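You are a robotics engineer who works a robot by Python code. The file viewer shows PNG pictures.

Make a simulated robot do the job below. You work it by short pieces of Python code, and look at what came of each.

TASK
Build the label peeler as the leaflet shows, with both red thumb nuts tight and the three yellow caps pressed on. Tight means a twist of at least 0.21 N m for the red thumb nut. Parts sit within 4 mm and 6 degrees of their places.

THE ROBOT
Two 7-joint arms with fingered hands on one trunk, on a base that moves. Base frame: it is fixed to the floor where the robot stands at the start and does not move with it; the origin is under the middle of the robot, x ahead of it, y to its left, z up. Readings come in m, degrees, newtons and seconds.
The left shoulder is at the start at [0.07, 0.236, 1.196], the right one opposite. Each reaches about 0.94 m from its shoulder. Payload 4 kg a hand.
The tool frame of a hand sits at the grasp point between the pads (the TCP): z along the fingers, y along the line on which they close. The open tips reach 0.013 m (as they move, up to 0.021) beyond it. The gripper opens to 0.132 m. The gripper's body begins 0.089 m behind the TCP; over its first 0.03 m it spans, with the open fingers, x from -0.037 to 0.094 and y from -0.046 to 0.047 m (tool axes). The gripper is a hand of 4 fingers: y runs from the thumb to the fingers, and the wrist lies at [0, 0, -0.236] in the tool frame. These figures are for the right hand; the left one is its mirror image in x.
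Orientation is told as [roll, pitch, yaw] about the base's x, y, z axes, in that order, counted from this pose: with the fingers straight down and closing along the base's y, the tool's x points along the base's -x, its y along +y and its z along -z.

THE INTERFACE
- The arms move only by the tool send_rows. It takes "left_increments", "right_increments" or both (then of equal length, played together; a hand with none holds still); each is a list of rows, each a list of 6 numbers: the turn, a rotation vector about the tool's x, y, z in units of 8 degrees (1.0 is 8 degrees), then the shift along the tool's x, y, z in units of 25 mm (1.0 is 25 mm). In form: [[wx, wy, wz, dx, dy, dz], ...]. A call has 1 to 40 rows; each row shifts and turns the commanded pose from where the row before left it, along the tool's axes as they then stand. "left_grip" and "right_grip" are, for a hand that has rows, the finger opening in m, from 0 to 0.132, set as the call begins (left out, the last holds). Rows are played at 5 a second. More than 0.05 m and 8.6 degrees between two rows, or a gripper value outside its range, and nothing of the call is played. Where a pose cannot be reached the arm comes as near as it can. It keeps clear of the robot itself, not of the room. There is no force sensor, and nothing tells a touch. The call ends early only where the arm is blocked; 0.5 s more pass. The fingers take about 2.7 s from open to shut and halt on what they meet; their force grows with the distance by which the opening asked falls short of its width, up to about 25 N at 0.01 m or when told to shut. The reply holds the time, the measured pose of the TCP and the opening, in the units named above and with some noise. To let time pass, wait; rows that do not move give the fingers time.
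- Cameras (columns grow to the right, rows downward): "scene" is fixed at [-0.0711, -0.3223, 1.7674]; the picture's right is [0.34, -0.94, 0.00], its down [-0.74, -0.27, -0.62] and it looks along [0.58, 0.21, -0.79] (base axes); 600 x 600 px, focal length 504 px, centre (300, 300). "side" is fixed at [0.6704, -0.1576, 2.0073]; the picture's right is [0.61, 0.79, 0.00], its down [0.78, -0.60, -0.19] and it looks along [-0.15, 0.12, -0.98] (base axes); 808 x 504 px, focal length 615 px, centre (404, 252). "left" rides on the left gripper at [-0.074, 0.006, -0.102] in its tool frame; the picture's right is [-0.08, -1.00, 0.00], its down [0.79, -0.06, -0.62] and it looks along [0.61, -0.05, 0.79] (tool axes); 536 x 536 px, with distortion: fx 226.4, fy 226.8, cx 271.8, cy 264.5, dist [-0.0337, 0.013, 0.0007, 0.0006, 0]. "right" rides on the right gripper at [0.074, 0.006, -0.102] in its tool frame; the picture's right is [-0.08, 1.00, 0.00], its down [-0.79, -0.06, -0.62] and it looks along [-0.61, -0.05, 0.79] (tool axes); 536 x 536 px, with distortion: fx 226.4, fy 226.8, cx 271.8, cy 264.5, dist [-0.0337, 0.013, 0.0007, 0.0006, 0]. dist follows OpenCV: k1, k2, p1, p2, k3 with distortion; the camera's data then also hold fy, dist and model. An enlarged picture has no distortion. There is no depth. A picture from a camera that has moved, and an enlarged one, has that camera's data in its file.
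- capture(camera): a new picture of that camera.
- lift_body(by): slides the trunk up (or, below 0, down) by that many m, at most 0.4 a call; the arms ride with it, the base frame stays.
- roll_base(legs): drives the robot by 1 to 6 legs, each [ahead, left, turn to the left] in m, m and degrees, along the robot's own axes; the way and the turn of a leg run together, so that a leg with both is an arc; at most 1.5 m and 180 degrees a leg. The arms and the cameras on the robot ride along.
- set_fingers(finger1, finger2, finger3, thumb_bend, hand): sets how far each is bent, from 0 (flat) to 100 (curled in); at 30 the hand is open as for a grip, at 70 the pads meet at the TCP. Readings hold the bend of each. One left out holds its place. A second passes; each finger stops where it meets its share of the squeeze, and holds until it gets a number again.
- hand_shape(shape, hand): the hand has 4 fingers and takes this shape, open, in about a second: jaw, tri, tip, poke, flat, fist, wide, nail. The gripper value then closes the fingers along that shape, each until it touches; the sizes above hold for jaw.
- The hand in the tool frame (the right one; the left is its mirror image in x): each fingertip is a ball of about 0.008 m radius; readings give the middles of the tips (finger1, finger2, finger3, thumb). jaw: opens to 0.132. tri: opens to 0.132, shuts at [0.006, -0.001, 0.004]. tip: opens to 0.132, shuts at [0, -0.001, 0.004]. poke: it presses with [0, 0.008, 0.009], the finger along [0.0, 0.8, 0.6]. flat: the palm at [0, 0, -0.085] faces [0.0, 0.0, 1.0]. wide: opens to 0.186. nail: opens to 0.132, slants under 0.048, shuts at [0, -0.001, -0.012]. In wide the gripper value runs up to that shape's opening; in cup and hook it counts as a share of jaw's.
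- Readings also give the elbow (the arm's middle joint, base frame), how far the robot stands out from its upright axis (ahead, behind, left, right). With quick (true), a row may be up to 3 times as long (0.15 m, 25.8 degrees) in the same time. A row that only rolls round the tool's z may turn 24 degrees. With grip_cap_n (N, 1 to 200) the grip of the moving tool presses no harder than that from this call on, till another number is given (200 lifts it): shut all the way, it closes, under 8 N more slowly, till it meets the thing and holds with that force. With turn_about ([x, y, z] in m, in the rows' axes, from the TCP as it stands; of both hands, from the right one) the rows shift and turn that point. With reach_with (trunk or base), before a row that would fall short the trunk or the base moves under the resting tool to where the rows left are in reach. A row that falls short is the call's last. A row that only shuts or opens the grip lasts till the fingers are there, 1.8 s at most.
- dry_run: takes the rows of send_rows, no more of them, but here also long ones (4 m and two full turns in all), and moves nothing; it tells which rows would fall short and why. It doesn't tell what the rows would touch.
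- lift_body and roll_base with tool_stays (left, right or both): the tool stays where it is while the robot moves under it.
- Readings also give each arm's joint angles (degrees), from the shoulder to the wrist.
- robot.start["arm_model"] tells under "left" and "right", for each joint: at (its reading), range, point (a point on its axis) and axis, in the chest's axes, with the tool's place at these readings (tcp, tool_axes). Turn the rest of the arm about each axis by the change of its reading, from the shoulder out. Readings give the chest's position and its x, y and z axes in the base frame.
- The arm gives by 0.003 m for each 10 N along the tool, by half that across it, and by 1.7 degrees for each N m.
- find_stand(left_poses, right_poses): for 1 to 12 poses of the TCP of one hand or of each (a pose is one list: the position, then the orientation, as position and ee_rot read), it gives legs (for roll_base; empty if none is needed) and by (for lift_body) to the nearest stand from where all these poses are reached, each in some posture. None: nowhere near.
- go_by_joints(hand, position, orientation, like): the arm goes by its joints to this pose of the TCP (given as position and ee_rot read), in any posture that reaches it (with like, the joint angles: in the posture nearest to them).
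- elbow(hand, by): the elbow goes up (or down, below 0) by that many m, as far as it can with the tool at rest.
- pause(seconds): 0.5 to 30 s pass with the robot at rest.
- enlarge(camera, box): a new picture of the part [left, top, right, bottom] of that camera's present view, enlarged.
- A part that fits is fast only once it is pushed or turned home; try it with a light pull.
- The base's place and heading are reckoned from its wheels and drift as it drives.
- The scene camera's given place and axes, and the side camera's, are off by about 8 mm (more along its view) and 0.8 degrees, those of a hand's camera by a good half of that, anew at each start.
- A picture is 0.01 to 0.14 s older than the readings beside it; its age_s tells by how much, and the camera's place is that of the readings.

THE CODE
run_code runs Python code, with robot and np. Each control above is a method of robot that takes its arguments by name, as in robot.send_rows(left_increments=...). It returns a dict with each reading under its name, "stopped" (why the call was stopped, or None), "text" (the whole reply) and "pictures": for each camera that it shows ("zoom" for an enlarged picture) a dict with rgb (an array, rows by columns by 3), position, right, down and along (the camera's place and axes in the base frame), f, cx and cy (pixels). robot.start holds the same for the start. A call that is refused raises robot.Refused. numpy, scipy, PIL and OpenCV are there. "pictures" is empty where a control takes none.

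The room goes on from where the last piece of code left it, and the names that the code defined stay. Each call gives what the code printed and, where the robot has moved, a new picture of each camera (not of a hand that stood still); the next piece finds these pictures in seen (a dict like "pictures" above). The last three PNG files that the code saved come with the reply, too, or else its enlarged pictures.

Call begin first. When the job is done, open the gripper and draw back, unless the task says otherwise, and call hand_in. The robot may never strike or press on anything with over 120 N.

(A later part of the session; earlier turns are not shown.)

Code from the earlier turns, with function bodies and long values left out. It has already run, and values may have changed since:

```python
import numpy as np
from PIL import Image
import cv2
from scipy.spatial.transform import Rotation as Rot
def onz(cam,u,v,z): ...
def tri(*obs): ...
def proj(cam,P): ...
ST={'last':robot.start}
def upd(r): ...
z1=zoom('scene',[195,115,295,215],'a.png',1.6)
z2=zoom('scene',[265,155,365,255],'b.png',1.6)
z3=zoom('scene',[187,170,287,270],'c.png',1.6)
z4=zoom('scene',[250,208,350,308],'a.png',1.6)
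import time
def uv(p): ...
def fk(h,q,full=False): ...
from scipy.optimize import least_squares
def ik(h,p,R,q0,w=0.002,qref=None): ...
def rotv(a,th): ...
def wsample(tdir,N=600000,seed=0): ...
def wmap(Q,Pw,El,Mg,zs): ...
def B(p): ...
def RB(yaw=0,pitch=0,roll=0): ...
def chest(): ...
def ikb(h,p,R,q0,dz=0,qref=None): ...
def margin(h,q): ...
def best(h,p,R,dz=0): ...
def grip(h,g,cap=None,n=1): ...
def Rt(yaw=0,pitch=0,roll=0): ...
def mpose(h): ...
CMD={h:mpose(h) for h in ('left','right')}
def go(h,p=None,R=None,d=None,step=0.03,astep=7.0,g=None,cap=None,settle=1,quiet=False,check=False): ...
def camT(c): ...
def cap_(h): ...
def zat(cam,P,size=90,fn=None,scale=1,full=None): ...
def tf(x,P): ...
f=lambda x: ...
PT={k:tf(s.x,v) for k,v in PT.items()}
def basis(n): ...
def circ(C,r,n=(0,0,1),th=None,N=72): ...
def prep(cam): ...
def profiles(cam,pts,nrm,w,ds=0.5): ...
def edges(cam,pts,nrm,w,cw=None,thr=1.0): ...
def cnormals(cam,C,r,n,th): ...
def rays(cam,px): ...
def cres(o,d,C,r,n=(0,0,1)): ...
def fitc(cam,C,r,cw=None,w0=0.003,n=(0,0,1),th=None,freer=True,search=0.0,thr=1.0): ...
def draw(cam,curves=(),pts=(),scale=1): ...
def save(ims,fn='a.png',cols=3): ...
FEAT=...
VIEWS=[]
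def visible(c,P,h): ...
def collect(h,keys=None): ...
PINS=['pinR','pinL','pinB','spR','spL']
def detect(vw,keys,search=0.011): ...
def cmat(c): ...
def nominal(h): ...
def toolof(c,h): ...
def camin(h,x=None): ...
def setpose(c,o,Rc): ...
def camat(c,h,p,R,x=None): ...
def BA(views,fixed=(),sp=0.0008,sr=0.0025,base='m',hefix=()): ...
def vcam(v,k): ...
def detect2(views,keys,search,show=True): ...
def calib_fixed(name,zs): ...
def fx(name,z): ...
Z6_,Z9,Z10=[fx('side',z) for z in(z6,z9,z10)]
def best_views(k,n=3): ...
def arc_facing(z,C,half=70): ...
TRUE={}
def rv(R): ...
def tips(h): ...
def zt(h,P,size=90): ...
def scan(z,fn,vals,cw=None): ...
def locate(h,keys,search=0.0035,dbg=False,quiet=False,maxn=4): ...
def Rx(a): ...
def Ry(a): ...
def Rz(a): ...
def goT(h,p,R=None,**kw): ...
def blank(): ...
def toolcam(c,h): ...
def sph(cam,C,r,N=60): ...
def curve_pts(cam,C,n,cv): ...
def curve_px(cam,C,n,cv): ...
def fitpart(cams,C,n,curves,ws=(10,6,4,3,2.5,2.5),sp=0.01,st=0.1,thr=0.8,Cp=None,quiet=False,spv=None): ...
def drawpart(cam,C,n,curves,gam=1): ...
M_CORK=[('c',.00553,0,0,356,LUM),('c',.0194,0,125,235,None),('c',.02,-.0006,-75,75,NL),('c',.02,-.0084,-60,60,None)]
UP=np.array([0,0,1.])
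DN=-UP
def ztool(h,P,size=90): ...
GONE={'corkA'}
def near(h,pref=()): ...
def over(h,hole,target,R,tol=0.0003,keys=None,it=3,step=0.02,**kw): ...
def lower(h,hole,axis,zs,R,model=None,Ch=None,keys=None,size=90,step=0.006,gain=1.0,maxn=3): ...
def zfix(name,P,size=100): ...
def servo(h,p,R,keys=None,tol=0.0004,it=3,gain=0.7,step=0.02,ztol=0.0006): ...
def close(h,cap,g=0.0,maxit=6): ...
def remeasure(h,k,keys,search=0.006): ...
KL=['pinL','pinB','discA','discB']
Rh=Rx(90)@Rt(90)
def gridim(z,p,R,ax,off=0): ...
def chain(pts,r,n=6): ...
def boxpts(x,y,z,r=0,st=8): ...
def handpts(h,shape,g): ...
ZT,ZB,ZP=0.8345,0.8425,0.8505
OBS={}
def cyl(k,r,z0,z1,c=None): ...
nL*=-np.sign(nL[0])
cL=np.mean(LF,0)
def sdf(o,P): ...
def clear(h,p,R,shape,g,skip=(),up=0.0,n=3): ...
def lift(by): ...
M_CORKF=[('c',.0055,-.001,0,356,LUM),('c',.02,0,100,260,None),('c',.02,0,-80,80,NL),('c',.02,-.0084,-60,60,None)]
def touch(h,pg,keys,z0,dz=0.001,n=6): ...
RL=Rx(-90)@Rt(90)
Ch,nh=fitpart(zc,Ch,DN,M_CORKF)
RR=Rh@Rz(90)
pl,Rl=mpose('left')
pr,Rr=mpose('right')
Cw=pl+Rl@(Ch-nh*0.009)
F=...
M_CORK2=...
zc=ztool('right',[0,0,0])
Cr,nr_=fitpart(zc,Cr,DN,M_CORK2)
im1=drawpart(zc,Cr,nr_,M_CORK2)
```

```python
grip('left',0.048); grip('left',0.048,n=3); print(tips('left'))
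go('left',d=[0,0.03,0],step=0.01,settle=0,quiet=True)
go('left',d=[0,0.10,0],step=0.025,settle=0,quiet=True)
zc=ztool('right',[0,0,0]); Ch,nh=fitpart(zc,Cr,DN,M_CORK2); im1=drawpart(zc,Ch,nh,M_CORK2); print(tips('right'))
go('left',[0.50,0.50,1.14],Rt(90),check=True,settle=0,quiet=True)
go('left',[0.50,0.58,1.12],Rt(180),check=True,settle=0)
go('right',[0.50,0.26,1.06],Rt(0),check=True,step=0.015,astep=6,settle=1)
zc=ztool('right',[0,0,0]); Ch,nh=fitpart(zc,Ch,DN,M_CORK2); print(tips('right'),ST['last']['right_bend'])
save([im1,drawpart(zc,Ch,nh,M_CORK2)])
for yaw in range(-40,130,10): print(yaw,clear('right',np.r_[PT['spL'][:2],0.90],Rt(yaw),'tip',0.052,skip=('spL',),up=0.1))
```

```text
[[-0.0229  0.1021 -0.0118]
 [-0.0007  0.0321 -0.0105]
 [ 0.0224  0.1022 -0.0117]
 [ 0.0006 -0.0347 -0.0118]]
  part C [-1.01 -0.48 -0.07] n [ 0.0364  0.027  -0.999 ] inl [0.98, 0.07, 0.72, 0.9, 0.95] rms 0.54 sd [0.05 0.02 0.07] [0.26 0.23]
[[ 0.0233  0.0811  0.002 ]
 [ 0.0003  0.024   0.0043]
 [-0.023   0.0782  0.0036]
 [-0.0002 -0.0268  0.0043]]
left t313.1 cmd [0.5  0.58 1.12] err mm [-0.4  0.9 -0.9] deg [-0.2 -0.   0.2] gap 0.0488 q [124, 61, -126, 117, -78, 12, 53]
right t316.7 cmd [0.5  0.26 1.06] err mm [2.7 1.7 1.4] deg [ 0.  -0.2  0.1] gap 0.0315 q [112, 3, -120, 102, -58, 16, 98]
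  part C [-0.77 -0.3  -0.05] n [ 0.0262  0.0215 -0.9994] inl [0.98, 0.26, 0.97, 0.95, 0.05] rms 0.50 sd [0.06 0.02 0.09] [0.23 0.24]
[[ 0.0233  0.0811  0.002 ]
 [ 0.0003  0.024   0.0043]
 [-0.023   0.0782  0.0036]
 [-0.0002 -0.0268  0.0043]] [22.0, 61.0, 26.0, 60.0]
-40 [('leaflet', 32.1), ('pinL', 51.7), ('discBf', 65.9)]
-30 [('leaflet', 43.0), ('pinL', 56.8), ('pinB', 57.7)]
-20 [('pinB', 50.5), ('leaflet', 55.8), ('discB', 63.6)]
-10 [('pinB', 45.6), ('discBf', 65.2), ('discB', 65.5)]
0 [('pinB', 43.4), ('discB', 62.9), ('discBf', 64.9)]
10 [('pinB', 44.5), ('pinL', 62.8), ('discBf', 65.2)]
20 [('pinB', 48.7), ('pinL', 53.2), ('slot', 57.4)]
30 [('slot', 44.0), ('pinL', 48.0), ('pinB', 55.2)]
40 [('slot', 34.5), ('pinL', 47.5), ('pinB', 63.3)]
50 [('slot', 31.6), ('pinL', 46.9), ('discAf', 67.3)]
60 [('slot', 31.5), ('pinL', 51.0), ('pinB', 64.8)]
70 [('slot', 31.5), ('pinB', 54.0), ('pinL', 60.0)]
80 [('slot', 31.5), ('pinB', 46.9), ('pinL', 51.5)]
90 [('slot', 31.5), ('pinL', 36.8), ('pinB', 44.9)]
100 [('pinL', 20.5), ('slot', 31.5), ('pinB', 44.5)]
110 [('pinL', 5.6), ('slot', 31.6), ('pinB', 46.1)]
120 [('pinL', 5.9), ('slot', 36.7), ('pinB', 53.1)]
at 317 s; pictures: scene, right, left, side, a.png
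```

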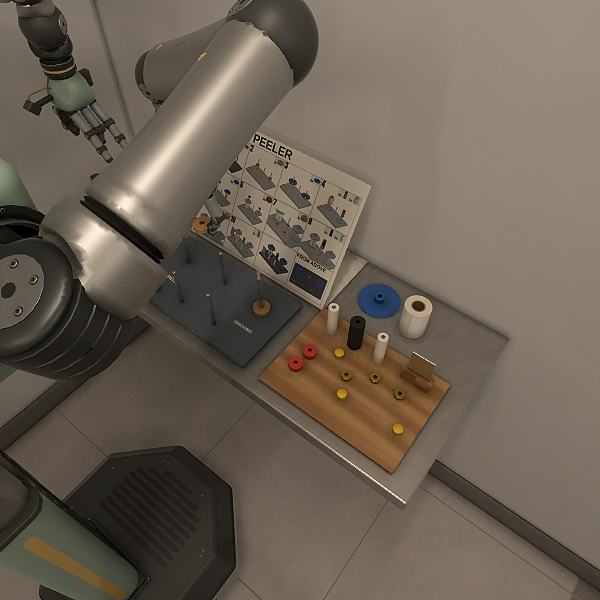

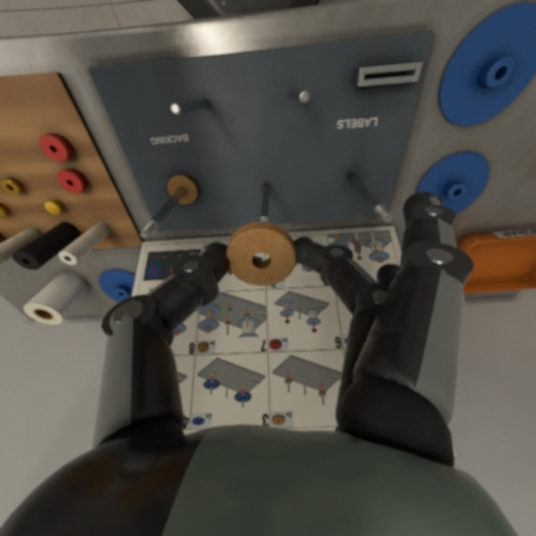

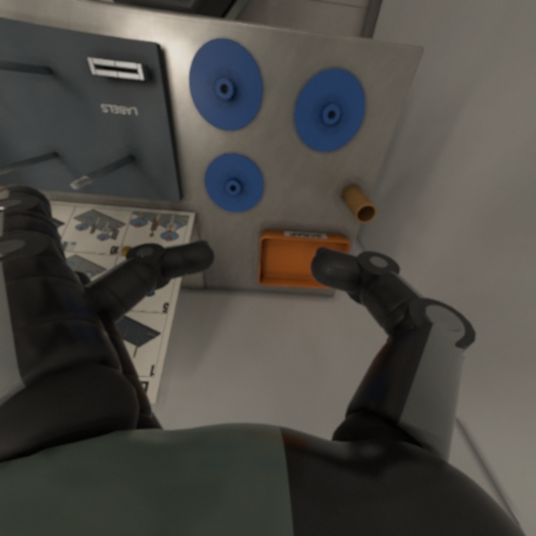

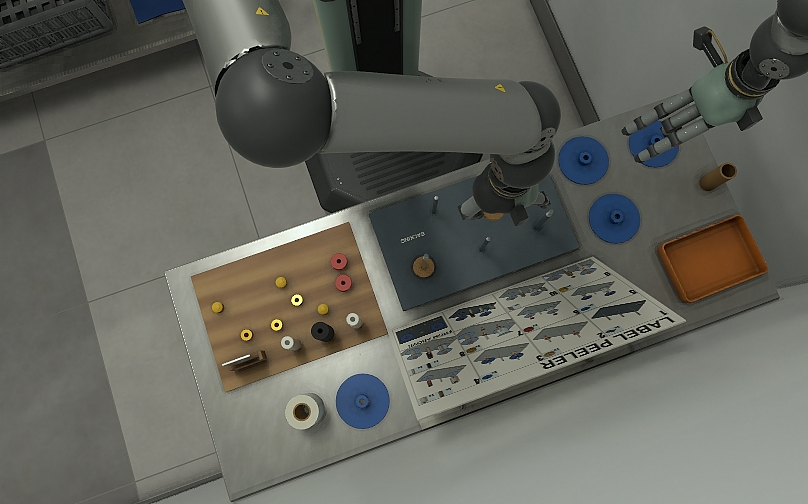

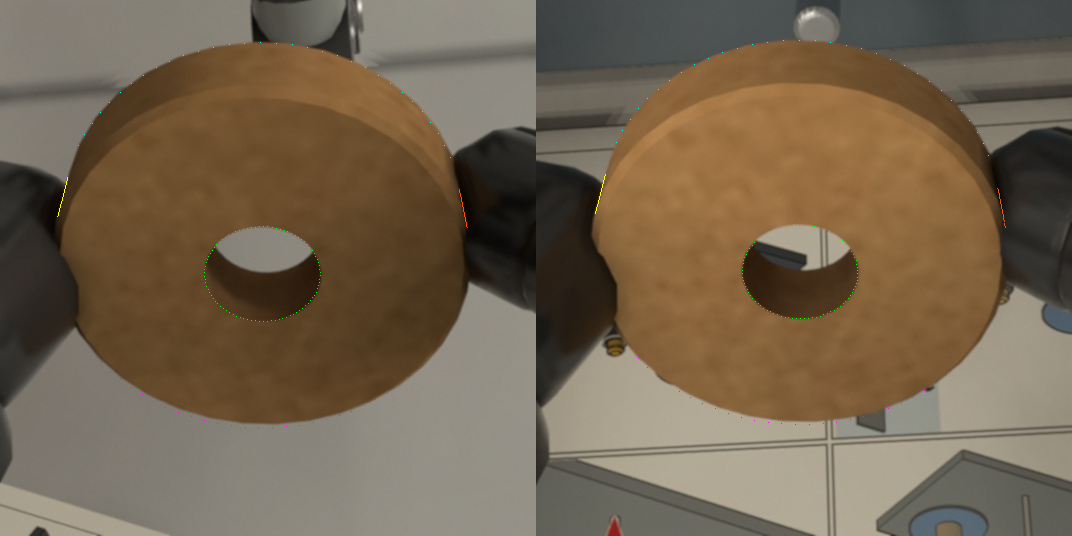

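```python
M_CORK=[('c',.00553,0,0,356,None),('c',.01995,-.001,115,245,None),('c',.01995,-.001,-70,70,None),('c',.01995,-.009,-70,70,None)]
Ch,nh=fitpart(zc,Ch,DN,M_CORK)
lift(-0.05)
go('right',[PT['spL'][0],PT['spL'][1],1.01],Rt(0),check=True,settle=2,step=0.015)
locate('right',KL)
zc=ztool('right',[0,0,0.0]); Ch,nh=fitpart(zc,Ch,DN,M_CORK); save([drawpart(zc,Ch,nh,M_CORK)],'b.png')
assert ST['last']['right_finger_gap']>0.02
hole=Ch-nh*0.009
over('right',hole,PT['spL']+[0,0,0.003],Rt(0),keys=KL,tol=0.0006,it=2)
lower('right',hole,PT['spL'],[0.972,0.958,0.945],Rt(0),M_CORK,Ch,keys=KL,gain=0.6)
```

```text
part C [-0.59 -0.25 -0.34] n [ 0.019   0.0129 -0.9997] inl [0.98, 0.91, 0.31, 0.94] rms 0.49 sd [0.06 0.02 0.09] [0.15 0.18]
left after lift [-0.9  1.3 -1.1]
right after lift [2.6 0.4 3.1]
[-0.821, 0.119]
right t320.2 cmd [0.5282 0.3716 1.01  ] err mm [0.6 1.1 0.9] deg [ 0.  -0.2  0.1] gap 0.0324 q [109, -15, -119, 78, -60, 25, 95]
  loc ['pinL', 'pinB', 'discA'] true [0.5291 0.3726 1.0117] true-cmd [0.96 1.03 1.65] [-0.12 -0.08  0.13] true-read [0.5 0.1 0.8] res 0.6
  part C [-0.62 -0.43 -0.67] n [ 0.0165 -0.0026 -0.9999] inl [0.99, 0.94, 0.34, 0.91] rms 0.44 sd [0.06 0.02 0.09] [0.15 0.17]
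  over: err mm [ 0.06 -0.42  0.54] n 3 true-cmd [1.  0.6 2.2] [-0.04 -0.19  0.17]
z 0.9720 err mm [ 0.08 -0.57 -0.68] n 3 true-cmd [1.1 0.2 1.5] gap 0.0324
  part C [-0.58 -0.43 -0.74] n [ 0.014  -0.0018 -0.9999] inl [0.98, 0.94, 0.54, 0.94] rms 0.46 sd [0.06 0.02 0.09] [0.14 0.17]
z 0.9580 err mm [ 0.52 -0.55 -0.  ] n 1 true-cmd [ 1.6 -0.1  1.5] gap 0.0323
  part C [-0.54 -0.39 -0.81] n [ 0.0124 -0.0006 -0.9999] inl [0.7, 0.81, 0.51, 0.94] rms 0.58 sd [0.07 0.02 0.11] [0.17 0.17]
z 0.9450 err mm [0.54 0.39 1.28] n 1 true-cmd [1.9 0.5 2.8] gap 0.0313
  part C [-0.52 -0.14 -0.49] n [ 0.0224  0.0133 -0.9997] inl [0.64, 0.81, 0.34, 0.94] rms 0.56 sd [0.06 0.02 0.09] [0.16 0.18]
at 325 s; pictures: scene, right, left, side, b.png, a.png
```

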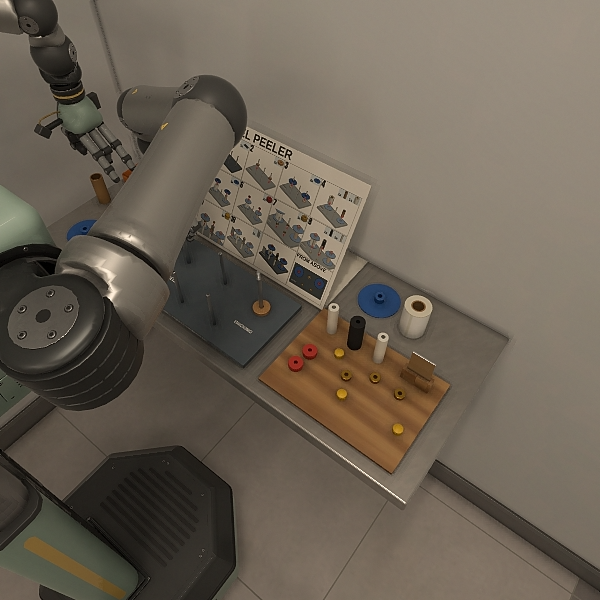

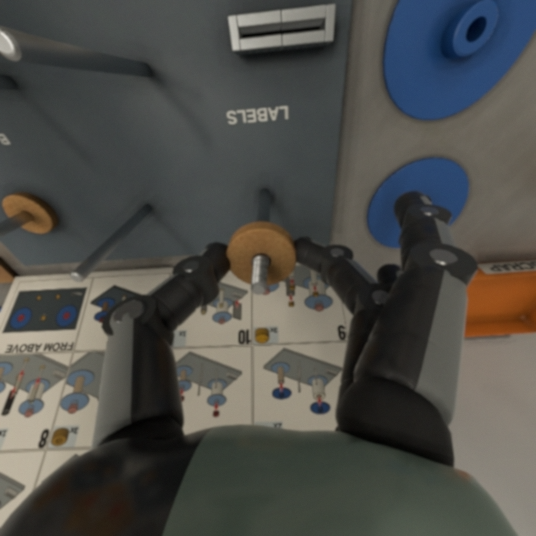

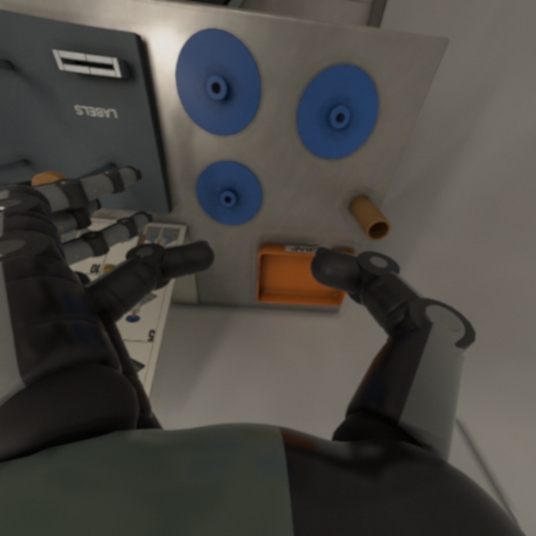

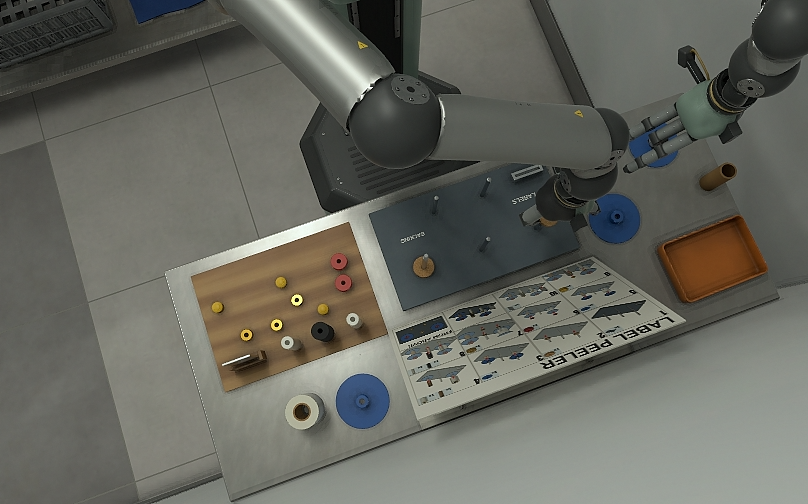

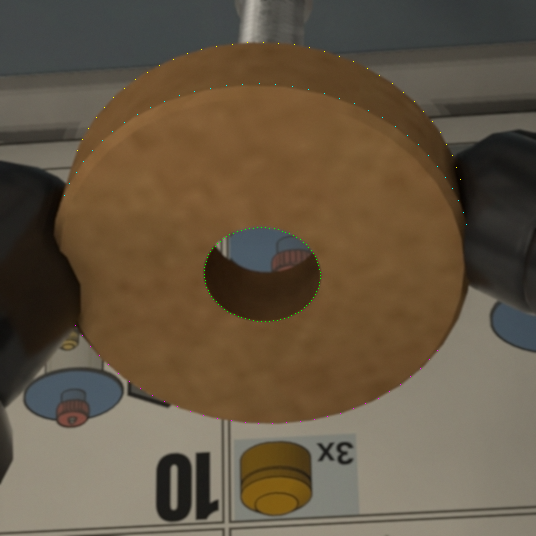

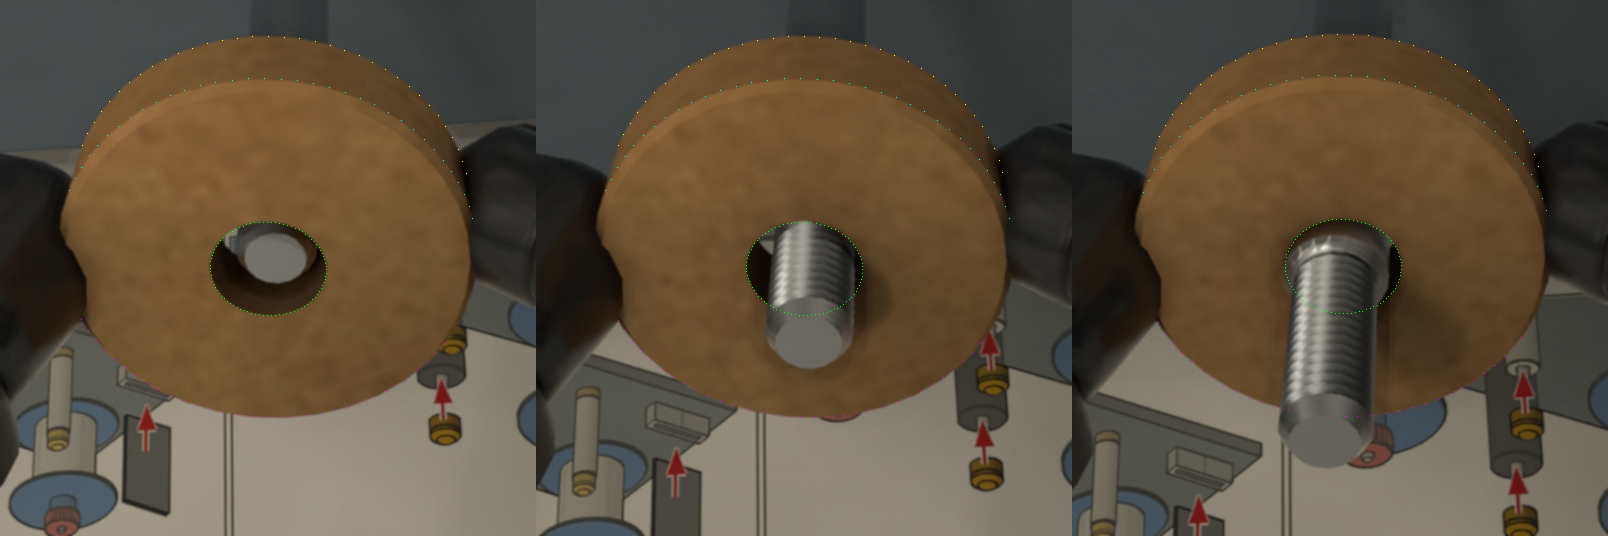

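```python
lower('right',hole,PT['spL'],[0.928,0.910,0.893],Rt(0),M_CORK,Ch,keys=['spL']+KL,gain=0.4,step=0.008)
Image.open('a.png').save('b.png')
grip('right',0.054); grip('right',0.054,n=2)
go('right',d=[0,0,0.15],step=0.025,settle=0,quiet=True)
go('right',[0.47,-0.05,1.08],Rt(30),check=True)
cyl('corkL',.02,ZP,.8595,PT['spL'])
Ck=np.r_[PT['spL'][:2],0.8595]
za,zb_=zfix('side',Ck),zfix('scene',Ck)
C2,n2=fitpart([za,zb_],Ck,UP,M_CORK[1:3],ws=(5,3,2.5,2.5)); save([drawpart(za,C2,n2,M_CORK)[:,150:650],drawpart(zb_,C2,n2,M_CORK)])
```

```text
z 0.9280 err mm [-0.2  -0.92 -0.14] n 1 true-cmd [ 1.4 -0.6  2.6] gap 0.0313
  part C [-0.56  0.09 -0.4 ] n [ 0.0129  0.0223 -0.9997] inl [0.63, 0.84, 0.6, 0.94] rms 0.56 sd [0.06 0.02 0.1 ] [0.15 0.16]
z 0.9100 err mm [ 0.21 -0.34 -0.54] n 0 true-cmd [ 1.7 -0.4  2.1] gap 0.0312
  part C [-0.53  0.07 -0.46] n [ 0.0157  0.0196 -0.9997] inl [0.58, 0.78, 0.46, 0.94] rms 0.58 sd [0.06 0.02 0.1 ] [0.18 0.18]
z 0.8930 err mm [ 0.06 -0.09 -0.25] n 0 true-cmd [ 1.6 -0.3  1.9] gap 0.0312
  part C [-0.68  0.08 -0.5 ] n [ 0.0052  0.0219 -0.9997] inl [0.62, 0.78, 0.31, 0.97] rms 0.52 sd [0.06 0.02 0.1 ] [0.17 0.18]
right t336.5 cmd [ 0.47 -0.05  1.08] err mm [ 2.1 -2.9  3. ] deg [ 0.3 -0.1 -0.1] gap 0.0522 q [124, 56, -122, 125, -77, 13, 34]
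  part C [528.26 371.01 859.77] n [-0.001   0.0031  1.    ] inl [0.84, 1.0, 0.88, 1.0] rms 0.27 sd [0.06 0.08 0.14] [0.38 0.32]
at 336 s; pictures: scene, right, side, b.png, a.png
```

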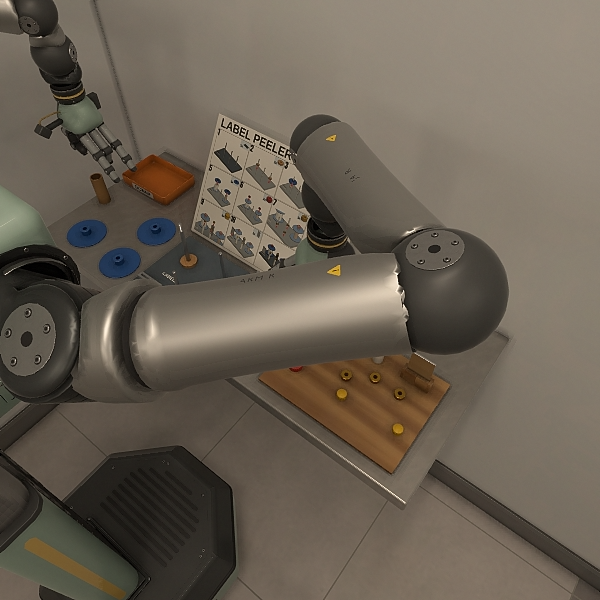

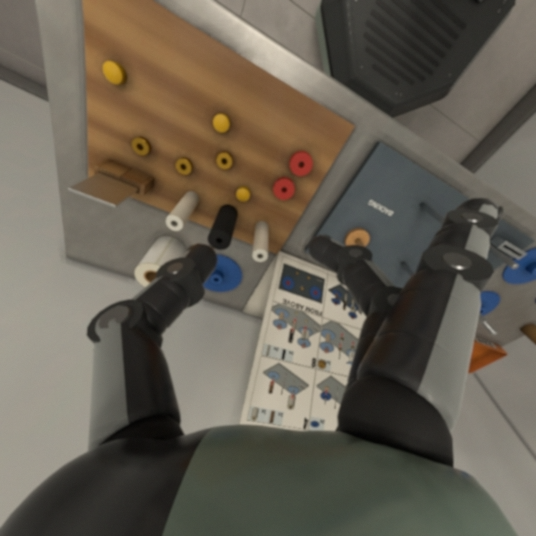

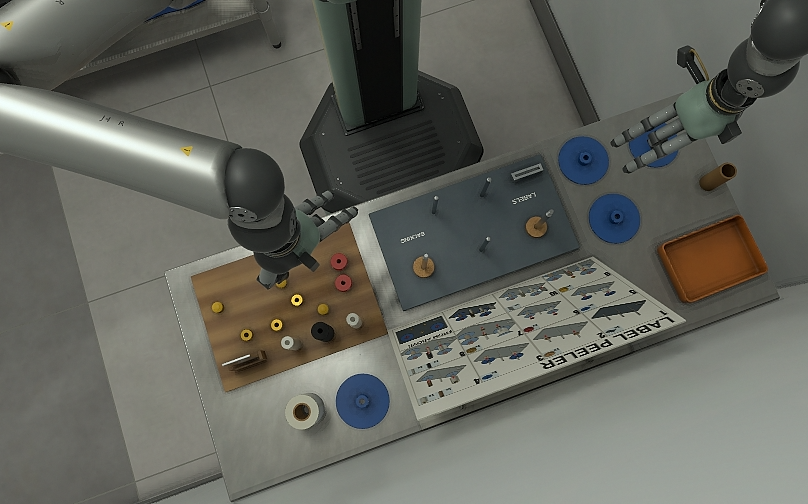

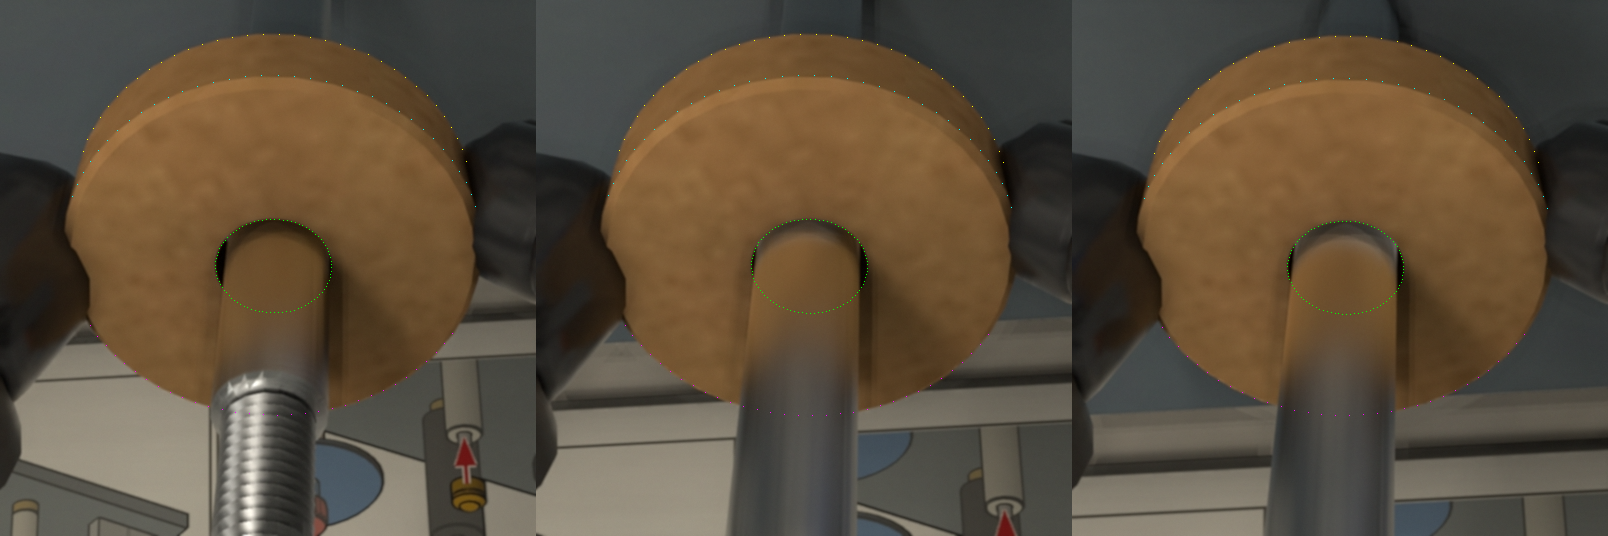

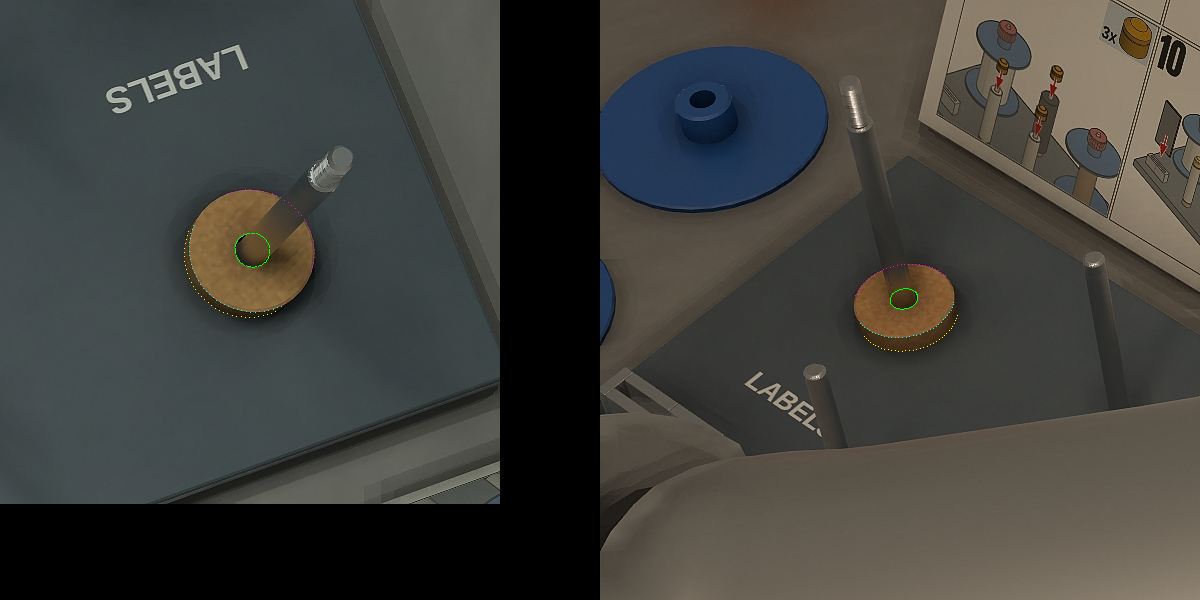

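```python
RES=0.0003
def gray(c):
    if '_g' not in c: c['_g']=cv2.cvtColor(c['rgb'],cv2.COLOR_RGB2GRAY).astype(np.float32)
    return c['_g']
def ortho(cam,C,ex,ey,w,h):
    nx,ny=int(round(w/RES/2)),int(round(h/RES/2)); X,Y=np.meshgrid(np.arange(-nx,nx+1)*RES,np.arange(-ny,ny+1)*RES)
    P=C+X.reshape(-1,1)*ex+Y.reshape(-1,1)*ey; px=proj(cam,P)-0.5; g=gray(cam)
    ok=(px[:,0]>1)&(px[:,1]>1)&(px[:,0]<g.shape[1]-2)&(px[:,1]<g.shape[0]-2)&((P-cam['position'])@cam['along']>0.02)
    return cv2.remap(g,px[:,0].reshape(X.shape).astype(np.float32),px[:,1].reshape(X.shape).astype(np.float32),cv2.INTER_CUBIC),ok.mean()
def match(cam,pa,m=0.004):
    d=pa['C']-cam['position']; dist=np.linalg.norm(d); cosv=abs(d@np.cross(pa['ex'],pa['ey']))/dist
    if cosv<0.3 or d@cam['along']<0.03: return None
    im,ok=ortho(cam,pa['C'],pa['ex'],pa['ey'],pa['w']+2*m,pa['h']+2*m)
    if ok<0.999: return None
    sg=max(0.5,0.8*dist/cam['f']/RES); T=cv2.GaussianBlur(pa['T'],(0,0),sg)
    hp=lambda a: a-cv2.GaussianBlur(a,(0,0),14)
    s=cv2.matchTemplate(hp(im),hp(T),cv2.TM_CCOEFF_NORMED); j,i=np.unravel_index(s.argmax(),s.shape)
    if not(0<i<s.shape[1]-1 and 0<j<s.shape[0]-1): return None
    A=s[j-1:j+2,i-1:i+2]; g=np.array([A[1,2]-A[1,0],A[2,1]-A[0,1]])/2
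    H=np.array([[A[1,2]+A[1,0]-2*A[1,1],(A[2,2]+A[0,0]-A[0,2]-A[2,0])/4],[0,A[2,1]+A[0,1]-2*A[1,1]]]);H[1,0]=H[0,1]
    o=np.clip(-np.linalg.solve(H-1e-9*np.eye(2),g),-1,1)
    dx,dy=(i+o[0]-(s.shape[1]-1)/2)*RES,(j+o[1]-(s.shape[0]-1)/2)*RES
    return proj(cam,pa['C']+dx*pa['ex']+dy*pa['ey']),float(s.max()),(dx,dy)
SZ=[fx('scene',z) for z in(z1,z2,z3,z4)]
def mkpatches(cL,nL):
    ex=np.cross(UP,nL);ex/=np.linalg.norm(ex); ex*=np.sign(ex[1]); ey=np.cross(nL,ex); ey*=np.sign(ey[2]); PA={}
    for i,a in enumerate(np.arange(-0.175,0.18,0.035)):
        for j,b in enumerate(np.arange(-0.12,0.13,0.035)):
            C=cL+a*ex+b*ey
            for z in SZ:
                T,ok=ortho(z,C,ex,ey,0.036,0.036)
                if ok>0.999:
                    g=cv2.GaussianBlur(T,(0,0),3); gy,gx=np.gradient(g); ev=np.linalg.eigvalsh(np.cov(np.c_[gx.ravel(),gy.ravel()].T))
                    if ev[0]>1.0: PA[f'L{i}_{j}']=dict(C=C,ex=ex,ey=ey,w=0.036,h=0.036,T=T,src=z)
                    break
    return PA
cL0,nL0=cL.copy(),nL.copy()
for it in range(2):
    PA=mkpatches(cL,nL); pts=[]
    for k,pa in PA.items():
        ob=[]
        for v in VIEWS:
            cam=camat(v['c'],v['h'],*v['true']); gray(v['c']); cam['_g']=v['c']['_g']; m=match(cam,pa,0.008 if it==0 else 0.003)
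            if m and m[1]>0.8: ob.append((cam,*m[0]))
        if len(ob)>=3:
            p,e=tri(*ob,*[(pa['src'],*proj(pa['src'],pa['C']))]*3); pts.append((k,p,np.mean(e),len(ob)))
    P=np.array([p for _,p,_,_ in pts]); c_=P.mean(0); n_=np.linalg.svd(P-c_)[2][2]; n_*=np.sign(n_@nL); cL=cL-n_*((cL-c_)@n_); nL=n_
    print(len(PA),len(pts),cL,nL,'plane rms mm',np.std((P-c_)@n_)*1e3,'ray res',np.mean([e for _,_,e,_ in pts])*1e3)
PA=mkpatches(cL,nL)
ez=np.array([1.,0,0]);ev_=np.array([0,1.,0])
for k,(u,v) in {'LABELS':(781,271),'BACKING':(338,426)}.items():
    C=onz(Z9,u/1.5,v/1.5,ZP+0.0002); z=zfix('side',C); T,ok=ortho(z,C,ev_,ez,0.054,0.018); PA[k]=dict(C=C,ex=ev_,ey=ez,w=0.054,h=0.018,T=T,src=z); print(k,C)
for i,v in enumerate(VIEWS):
    cam=camat(v['c'],v['h'],*v['true']); E=[];tx=[]
    for k,pa in PA.items():
        m=match(cam,pa,0.003)
        if m and m[1]>0.8:
            E.append(m[0]-proj(cam,pa['C']))
            if k[1]=='A': tx.append((k,np.round(np.array(m[2])*1e3,2).tolist()))
    if E: print(i,len(E),np.round(np.mean(E,0),2),np.round(np.std(E,0),2),tx)
blank()
```

```text
73 71 [0.6894 0.2463 0.9703] [-0.8662  0.0129  0.4996] plane rms mm 0.12589556967941734 ray res 0.12615920345559048
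73 70 [0.6894 0.2463 0.9702] [-0.8661  0.0127  0.4997] plane rms mm 0.09632471697163765 ray res 0.12204085932618662
LABELS [0.4659 0.3724 0.8507]
BACKING [0.4624 0.1428 0.8507]
0 35 [0.04 0.02] [0.13 0.15] [('LABELS', [0.1, 0.05]), ('BACKING', [0.07, 0.05])]
1 27 [0.02 0.01] [0.09 0.13] [('BACKING', [0.07, 0.03])]
2 54 [ 0.13 -0.  ] [0.09 0.14] [('BACKING', [0.2, -0.07])]
3 27 [0.13 0.01] [0.14 0.13] [('LABELS', [0.45, -0.81]), ('BACKING', [0.06, -0.61])]
4 31 [0.04 0.05] [0.13 0.16] [('BACKING', [0.26, 0.02])]
5 8 [ 0.03 -0.03] [0.16 0.14] []
7 21 [-0.02 -0.02] [0.11 0.15] []
8 37 [ 0.02 -0.01] [0.23 0.14] [('LABELS', [0.31, 0.06]), ('BACKING', [0.15, -0.0])]
9 25 [0.04 0.02] [0.11 0.14] [('LABELS', [0.12, 0.09]), ('BACKING', [0.15, 0.09])]
10 16 [0.11 0.01] [0.13 0.12] [('BACKING', [0.04, 0.03])]
11 40 [ 0.03 -0.02] [0.16 0.13] [('LABELS', [0.13, 0.03]), ('BACKING', [0.06, 0.0])]
12 50 [ 0.08 -0.  ] [0.1  0.13] [('BACKING', [0.01, -0.01])]
13 40 [ 0.09 -0.01] [0.12 0.12] [('LABELS', [0.11, 0.01])]
14 22 [0.07 0.11] [0.14 0.12] [('LABELS', [0.17, -0.07])]
15 19 [0.24 0.01] [0.12 0.13] [('LABELS', [0.17, -0.34]), ('BACKING', [0.11, -0.26])]
16 27 [0.   0.01] [0.12 0.12] [('BACKING', [-0.06, 0.1])]
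17 14 [-0.07 -0.06] [0.14 0.14] [('LABELS', [0.03, -0.07])]
18 2 [0.12 0.02] [0.02 0.07] [('LABELS', [0.14, -0.05])]
19 6 [0.23 0.12] [0.1  0.11] []
20 4 [0.03 0.04] [0.04 0.06] [('LABELS', [0.05, -0.11])]
21 17 [0.13 0.05] [0.12 0.08] [('LABELS', [0.1, 0.03]), ('BACKING', [0.02, 0.06])]
22 13 [0.03 0.04] [0.11 0.13] [('LABELS', [0.07, -0.04])]
23 49 [0.03 0.03] [0.09 0.1 ] [('LABELS', [0.01, 0.07])]
24 25 [-0.23 -0.05] [0.18 0.21] [('LABELS', [-0.12, -0.12]), ('BACKING', [-0.06, -0.17])]
25 49 [0.11 0.09] [0.1 0.1] []
26 38 [ 0.1  -0.01] [0.12 0.13] [('LABELS', [0.2, 0.02]), ('BACKING', [0.22, 0.05])]
27 42 [0.06 0.02] [0.11 0.1 ] [('BACKING', [0.06, 0.08])]
28 50 [0.08 0.06] [0.09 0.1 ] [('LABELS', [0.13, 0.04]), ('BACKING', [0.08, 0.04])]
at 336 s; pictures: z.png
```

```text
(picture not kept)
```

```python
for k in('LABELS','BACKING'):
    ob=[]
    for v in VIEWS:
        cam=camat(v['c'],v['h'],*v['true']); m=match(cam,PA[k],0.003)
        if m and m[1]>0.8: ob.append((cam,*m[0]))
    p,e=tri(*ob); print(k,(p-PA[k]['C'])*1e3,np.mean(e)); PA[k]['C']=p
def locate(h,keys=(),search=0.002,dbg=False,quiet=False,maxn=2):
    c=cap_(h); gray(c); p0,Ra=toolof(c,h); p0=(p0+mpose(h)[0])/2; cc=camat(c,h,p0,Ra); ob=[];ims=[]
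    for k,pa in PA.items():
        m=match(cc,pa,0.0045)
        if m and m[1]>0.82: ob.append((pa['C'],cc,m[0],0.15))
    npatch=len(ob); used=[]
    def solve():
        def res(x):
            p=p0+x[:3];R=Rot.from_rotvec(x[3:]).as_matrix()@Ra
            out=[]
            if npatch: out.append(((proj(camat(cc,h,p,R),np.array([o[0] for o in ob[:npatch]])).reshape(-1,2)-np.array([o[2] for o in ob[:npatch]]))/0.2).ravel())
            return np.concatenate(out+[(proj(camat(z,h,p,R),P)-px)/sg for P,z,px,sg in ob[npatch:]]+[x[:3]/0.001,x[3:]/0.001])
        s=least_squares(res,np.zeros(6),x_scale=1e-3,loss='soft_l1',f_scale=1.5)
        return p0+s.x[:3],Rot.from_rotvec(s.x[3:]).as_matrix()@Ra,s
    p,R,s=solve(); cc2=camat(c,h,p,R)
    for k in keys:
        if len(used)>=(maxn if npatch<12 else maxn-1)+(npatch<3): break
        if k in GONE or (PT[k]-cc['position'])@cc['along']<0.04: continue
        u,v=proj(cc2,PT[k])
        if not(25<u<511 and 25<v<420): continue
        z=camat(zat(h,PT[k],90,full=cc2),h,p,R); r_,cw=FEAT[k]
        F=fitc(z,PT[k],r_,cw,search=0.001 if npatch>5 else 0.0035,w0=0.0005,freer=k not in PINS,thr=0.5)
        good=bool(F) and F['frac']>(0.6 if k in PINS else 0.8) and F['rms']<(0.55 if k in PINS else .4) and abs(F['r']/r_-1)<0.06
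        if good: ob.append((PT[k],z,proj(z,F['C']),0.6 if k in PINS else 0.3)); used.append(k)
        if dbg and F: ims.append(draw(z,[circ(F['C'],F['r'])]))
    if used: p,R,s=solve()
    TRUE[h]=(p,R); ST['nob']=(npatch,len(used)); ST['cam_'+h]=camat(c,h,p,R)
    if dbg and ims: save(ims,'loc.png')
    sdv=np.sqrt(np.diag(np.linalg.inv(s.jac.T@s.jac)))
    if not quiet: print('  loc',npatch,used,'true',p,'true-cmd',np.round((p-CMD[h][0])*1e3,2),np.round(rv(R@CMD[h][1].T),2),'sd',np.round(sdv[:3]*1e3,2),'res %.1f'%(np.abs(s.fun[:-6]).max() if ob else -1))
    return p,R
def zt(h,P,size=90):
    return camat(zat(h,np.array(P),size,full=ST['cam_'+h]),h,*TRUE[h])
def shape(h,s,g,cap=10):
    upd(robot.hand_shape(shape=s,hand=h)); grip(h,g,cap=cap); grip(h,g,n=3)
shape('left','tip',0.038)
C=PT['discB']
for yaw in range(90,280,15): print(yaw,clear('left',np.r_[C[:2],0.8535],Rt(yaw),'tip',0.038,skip=('discB','discBf'),up=0.1))
go('left',[C[0],C[1],0.98],Rt(180),check=True,settle=2)
t0=time.time(); locate('left'); print(time.time()-t0); locate('left',['discB','discA'],maxn=3)
z=zt('left',C-[0,0,.012],150); save([draw(z,[circ(C,.012),circ(C-[0,0,.015],.05),circ(C-[0,0,.018],.05)])])
a=arc_facing(z,C,70)
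print('far',scan(z,lambda x:(C-[0,0,x],.05,a+np.pi),np.arange(.012,.02,.0001)),'near',scan(z,lambda x:(C-[0,0,x],.05,a),np.arange(.012,.022,.0001)),'side r',scan(z,lambda x:(C-[0,0,.016],x,np.r_[arc_facing(z,C,10)+np.pi/2,arc_facing(z,C,10)-np.pi/2]),np.arange(.048,.052,.00005)))
```

```text
LABELS [-0.0744  0.0795  0.1576] 0.0001352941176470588
BACKING [-0.0372  0.0991  0.1143] 0.00012941176470588234
90 [('discA', 13.4), ('discAf', 18.3), ('tray', 31.5)]
105 [('discA', 9.1), ('discAf', 18.3), ('tray', 27.7)]
120 [('discAf', 18.3), ('discA', 19.2), ('tray', 29.9)]
135 [('discAf', 21.2), ('tray', 36.5), ('corkL', 40.9)]
150 [('corkL', 26.1), ('discAf', 39.9), ('spL', 40.7)]
165 [('corkL', 29.8), ('spL', 44.5), ('leaflet', 49.4)]
180 [('corkL', 25.0), ('leaflet', 30.4), ('spL', 39.6)]
195 [('leaflet', 8.1), ('corkL', 34.9), ('spL', 49.6)]
210 [('leaflet', -11.2), ('corkL', 57.4), ('discAf', 61.6)]
225 [('leaflet', 1.3), ('discAf', 54.9), ('tray', 56.1)]
240 [('leaflet', -13.5), ('tray', 38.2), ('discAf', 49.0)]
255 [('leaflet', 9.0), ('tray', 17.0), ('discAf', 44.4)]
270 [('tray', -7.9), ('leaflet', 32.9), ('discAf', 42.4)]
left t342.6 cmd [0.563  0.5264 0.98  ] err mm [-0.8  0.6 -1.8] deg [-0.1 -0.1  0. ] gap 0.0395 q [108, 46, -125, 103, -66, 7, 55]
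  loc 2 [] true [0.5636 0.527  0.9789] true-cmd [ 0.53  0.59 -1.06] [-0.1  -0.04  0.18] sd [0.53 0.58 0.79] res 0.4
1.610499620437622
  loc 2 ['discB'] true [0.563  0.5277 0.9799] true-cmd [ 0.02  1.3  -0.12] [-0.1  -0.03  0.16] sd [0.15 0.13 0.3 ] res 0.3
far [(0.0161, 22.6)] near [(0.0162, 23.1)] side r [(0.04985, 27.4)]
at 343 s; pictures: scene, left, side, a.png
```

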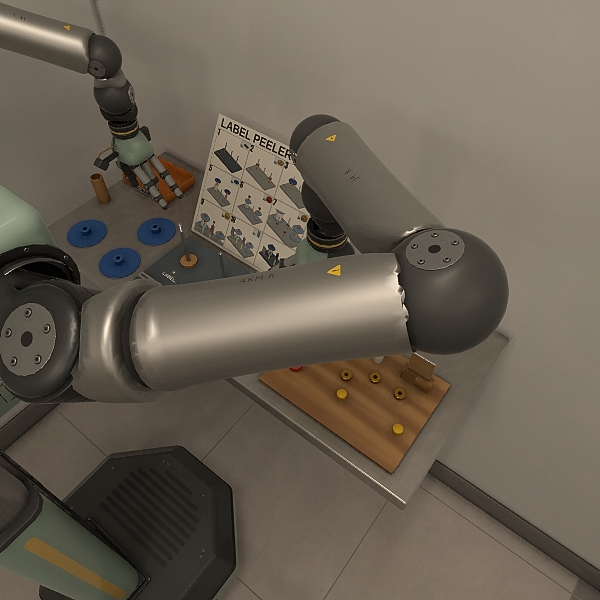

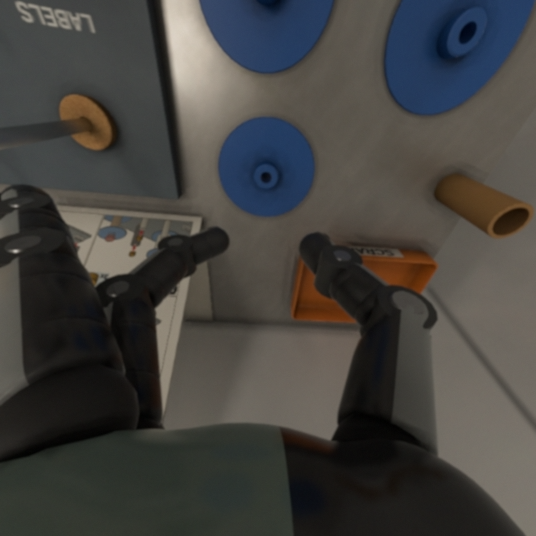

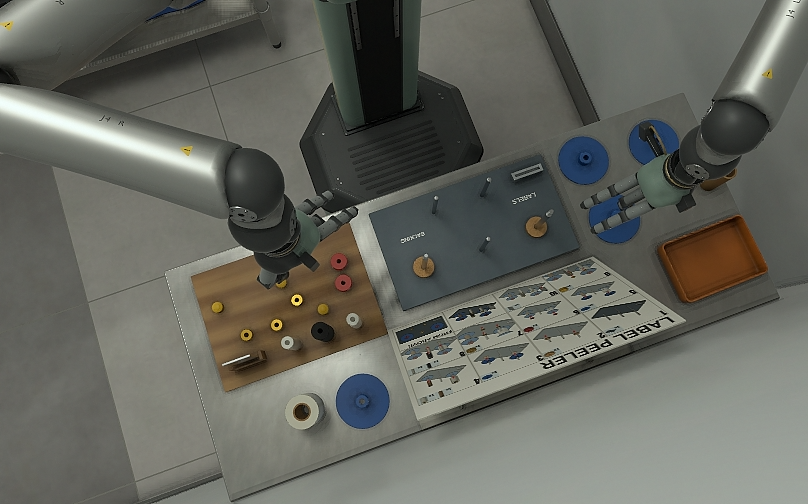

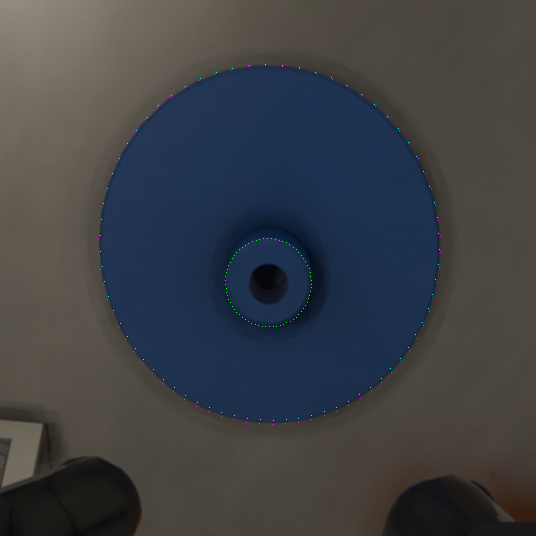

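```python
for g in (0.015,0.008,0.0):
    grip('left',g,cap=8); grip('left',g,n=8); print(g,ST['last']['left_bend'],tips('left').tolist())
grip('left',0.036); grip('left',0.036,n=3); print(tips('left').tolist())
OBS['plate']=('b',np.array([.389,.075,ZT]),np.array([.593,.439,ZP]))
OBS['board']=('b',np.array([.385,-.285,ZT]),np.array([.615,.04,ZB]))
_hp=handpts
def handpts(h,shape,g):
    A=_hp(h,shape,g)
    if shape=='jaw': return A
    E=[]
    for x in(23,-23):
        for ff in ([(32,-88),(64,-50),(80,-22),(90,-2)],[(32,-88),(62,-48),(74,-18),(78,3.5)])[:1 if shape=='nail' else 2]:
            E+=chain([(x,*q) for q in ff[:3]],10.5)+chain([(x,*q) for q in ff[2:]],8.5)
    return np.vstack([A,np.array(E)/1000])
def clear(h,p,R,shape,g,skip=(),up=0.0,n=3):
    A=handpts(h,shape,g); P=p+A[:,:3]@R.T; r_=A[:,3]
    if up: m=int(up/0.01)+1; P=np.concatenate([P+[0,0,d] for d in np.linspace(0,up,m)]); r_=np.tile(r_,m)
    out=[(float((sdf(o,P)-r_).min()),k) for k,o in OBS.items() if k not in skip and (o[0]=='b' or np.linalg.norm(o[1][:2]-p[:2])<0.3)]
    d=np.maximum((P-cL)@nL,np.maximum(np.maximum(0.03-P[:,1],P[:,1]-0.46),P[:,2]-1.105)); out.append((float((d-r_).min()),'leaflet'))
    out.sort(); return [(k,round(d*1e3,1)) for d,k in out[:n]]
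for k in('discB','discA','discC'):
    print(k)
    for yaw in range(90,280,15): print('  ',yaw,clear('left',np.r_[PT[k][:2],0.8535],Rt(yaw),'tip',0.036,skip=(k,k+'f'),up=0.1))
```

```text
0.015 [6.0, 66.0, 1.0, 66.0] [[-0.0233, 0.0968, -0.0078], [-0.0005, 0.0147, 0.0048], [0.0229, 0.1014, -0.0123], [0.0002, -0.0171, 0.004]]
0.008 [1.0, 68.0, 1.0, 68.0] [[-0.0228, 0.1032, -0.0136], [-0.0001, 0.0126, 0.0052], [0.0225, 0.1032, -0.0121], [-0.0003, -0.0134, 0.0043]]
0.0 [26.0, 71.0, 26.0, 70.0] [[-0.0241, 0.0779, 0.0036], [-0.0003, 0.0047, 0.0041], [0.0225, 0.0778, 0.0044], [-0.0003, -0.0069, 0.0019]]
[[-0.0226, 0.1019, -0.0113], [0.0001, 0.0257, 0.0049], [0.0228, 0.1, -0.0093], [-0.0002, -0.0268, 0.0027]]
discB
   90 [('discAf', 4.4), ('discA', 13.4), ('tray', 32.0)]
   105 [('discAf', 3.8), ('discA', 9.1), ('tray', 28.4)]
   120 [('discAf', 4.0), ('plate', 12.7), ('discA', 19.2)]
   135 [('plate', 0.5), ('discAf', 11.5), ('tray', 37.0)]
   150 [('plate', -3.5), ('corkL', 26.1), ('discAf', 28.9)]
   165 [('plate', -3.5), ('corkL', 29.8), ('leaflet', 41.6)]
   180 [('plate', -3.5), ('leaflet', 23.5), ('corkL', 25.0)]
   195 [('plate', -3.5), ('leaflet', 6.7), ('corkL', 34.9)]
   210 [('leaflet', -11.2), ('plate', -3.5), ('corkL', 57.4)]
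   225 [('leaflet', 1.3), ('plate', 9.8), ('tray', 48.6)]
   240 [('leaflet', -13.5), ('tray', 29.8), ('plate', 30.1)]
   255 [('leaflet', 9.0), ('tray', 10.1), ('discAf', 45.2)]
   270 [('tray', -7.9), ('leaflet', 32.9), ('discAf', 43.2)]
discA
   90 [('discBf', 43.2), ('plate', 55.9), ('discB', 70.1)]
   105 [('plate', 35.5), ('discBf', 43.8), ('slot', 57.5)]
   120 [('plate', 14.4), ('slot', 38.2), ('discBf', 47.0)]
   135 [('plate', -2.5), ('slot', 18.6), ('discBf', 52.3)]
   150 [('plate', -9.0), ('slot', -1.4), ('discBf', 58.3)]
   165 [('slot', -11.9), ('plate', -9.0), ('discCf', 57.8)]
   180 [('plate', -8.1), ('slot', -3.5), ('corkL', 55.6)]
   195 [('plate', -9.0), ('slot', -6.9), ('corkL', 41.6)]
   210 [('plate', -9.0), ('slot', 13.5), ('discBf', 39.5)]
   225 [('plate', -3.5), ('discBf', 20.0), ('slot', 33.0)]
   240 [('plate', 5.9), ('discBf', 6.3), ('discB', 31.3)]
   255 [('discBf', 3.8), ('discB', 11.4), ('plate', 24.2)]
   270 [('discBf', 4.4), ('discB', 13.4), ('plate', 46.9)]
discC
   90 [('core', 61.6), ('discAf', 79.4), ('discBf', 100.0)]
   105 [('core', 53.8), ('discAf', 58.5), ('discA', 94.3)]
   120 [('discAf', 38.4), ('core', 51.0), ('discA', 74.3)]
   135 [('discAf', 20.2), ('discA', 49.8), ('core', 53.7)]
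   150 [('discAf', 10.6), ('discA', 28.8), ('core', 61.4)]
   165 [('discAf', 10.0), ('discA', 23.9), ('discBf', 66.0)]
   180 [('discAf', 10.3), ('discA', 24.8), ('discBf', 44.9)]
   195 [('discAf', 10.2), ('discA', 27.1), ('discBf', 29.8)]
   210 [('discAf', 18.4), ('discBf', 26.3), ('discA', 46.9)]
   225 [('discBf', 27.4), ('discAf', 36.2), ('discB', 54.6)]
   240 [('discBf', 27.7), ('discB', 54.9), ('discAf', 56.1)]
   255 [('discBf', 39.7), ('core', 42.7), ('discB', 70.4)]
   270 [('core', 18.7), ('discBf', 59.9), ('tray', 78.6)]
at 354 s; pictures: scene, left, side
```

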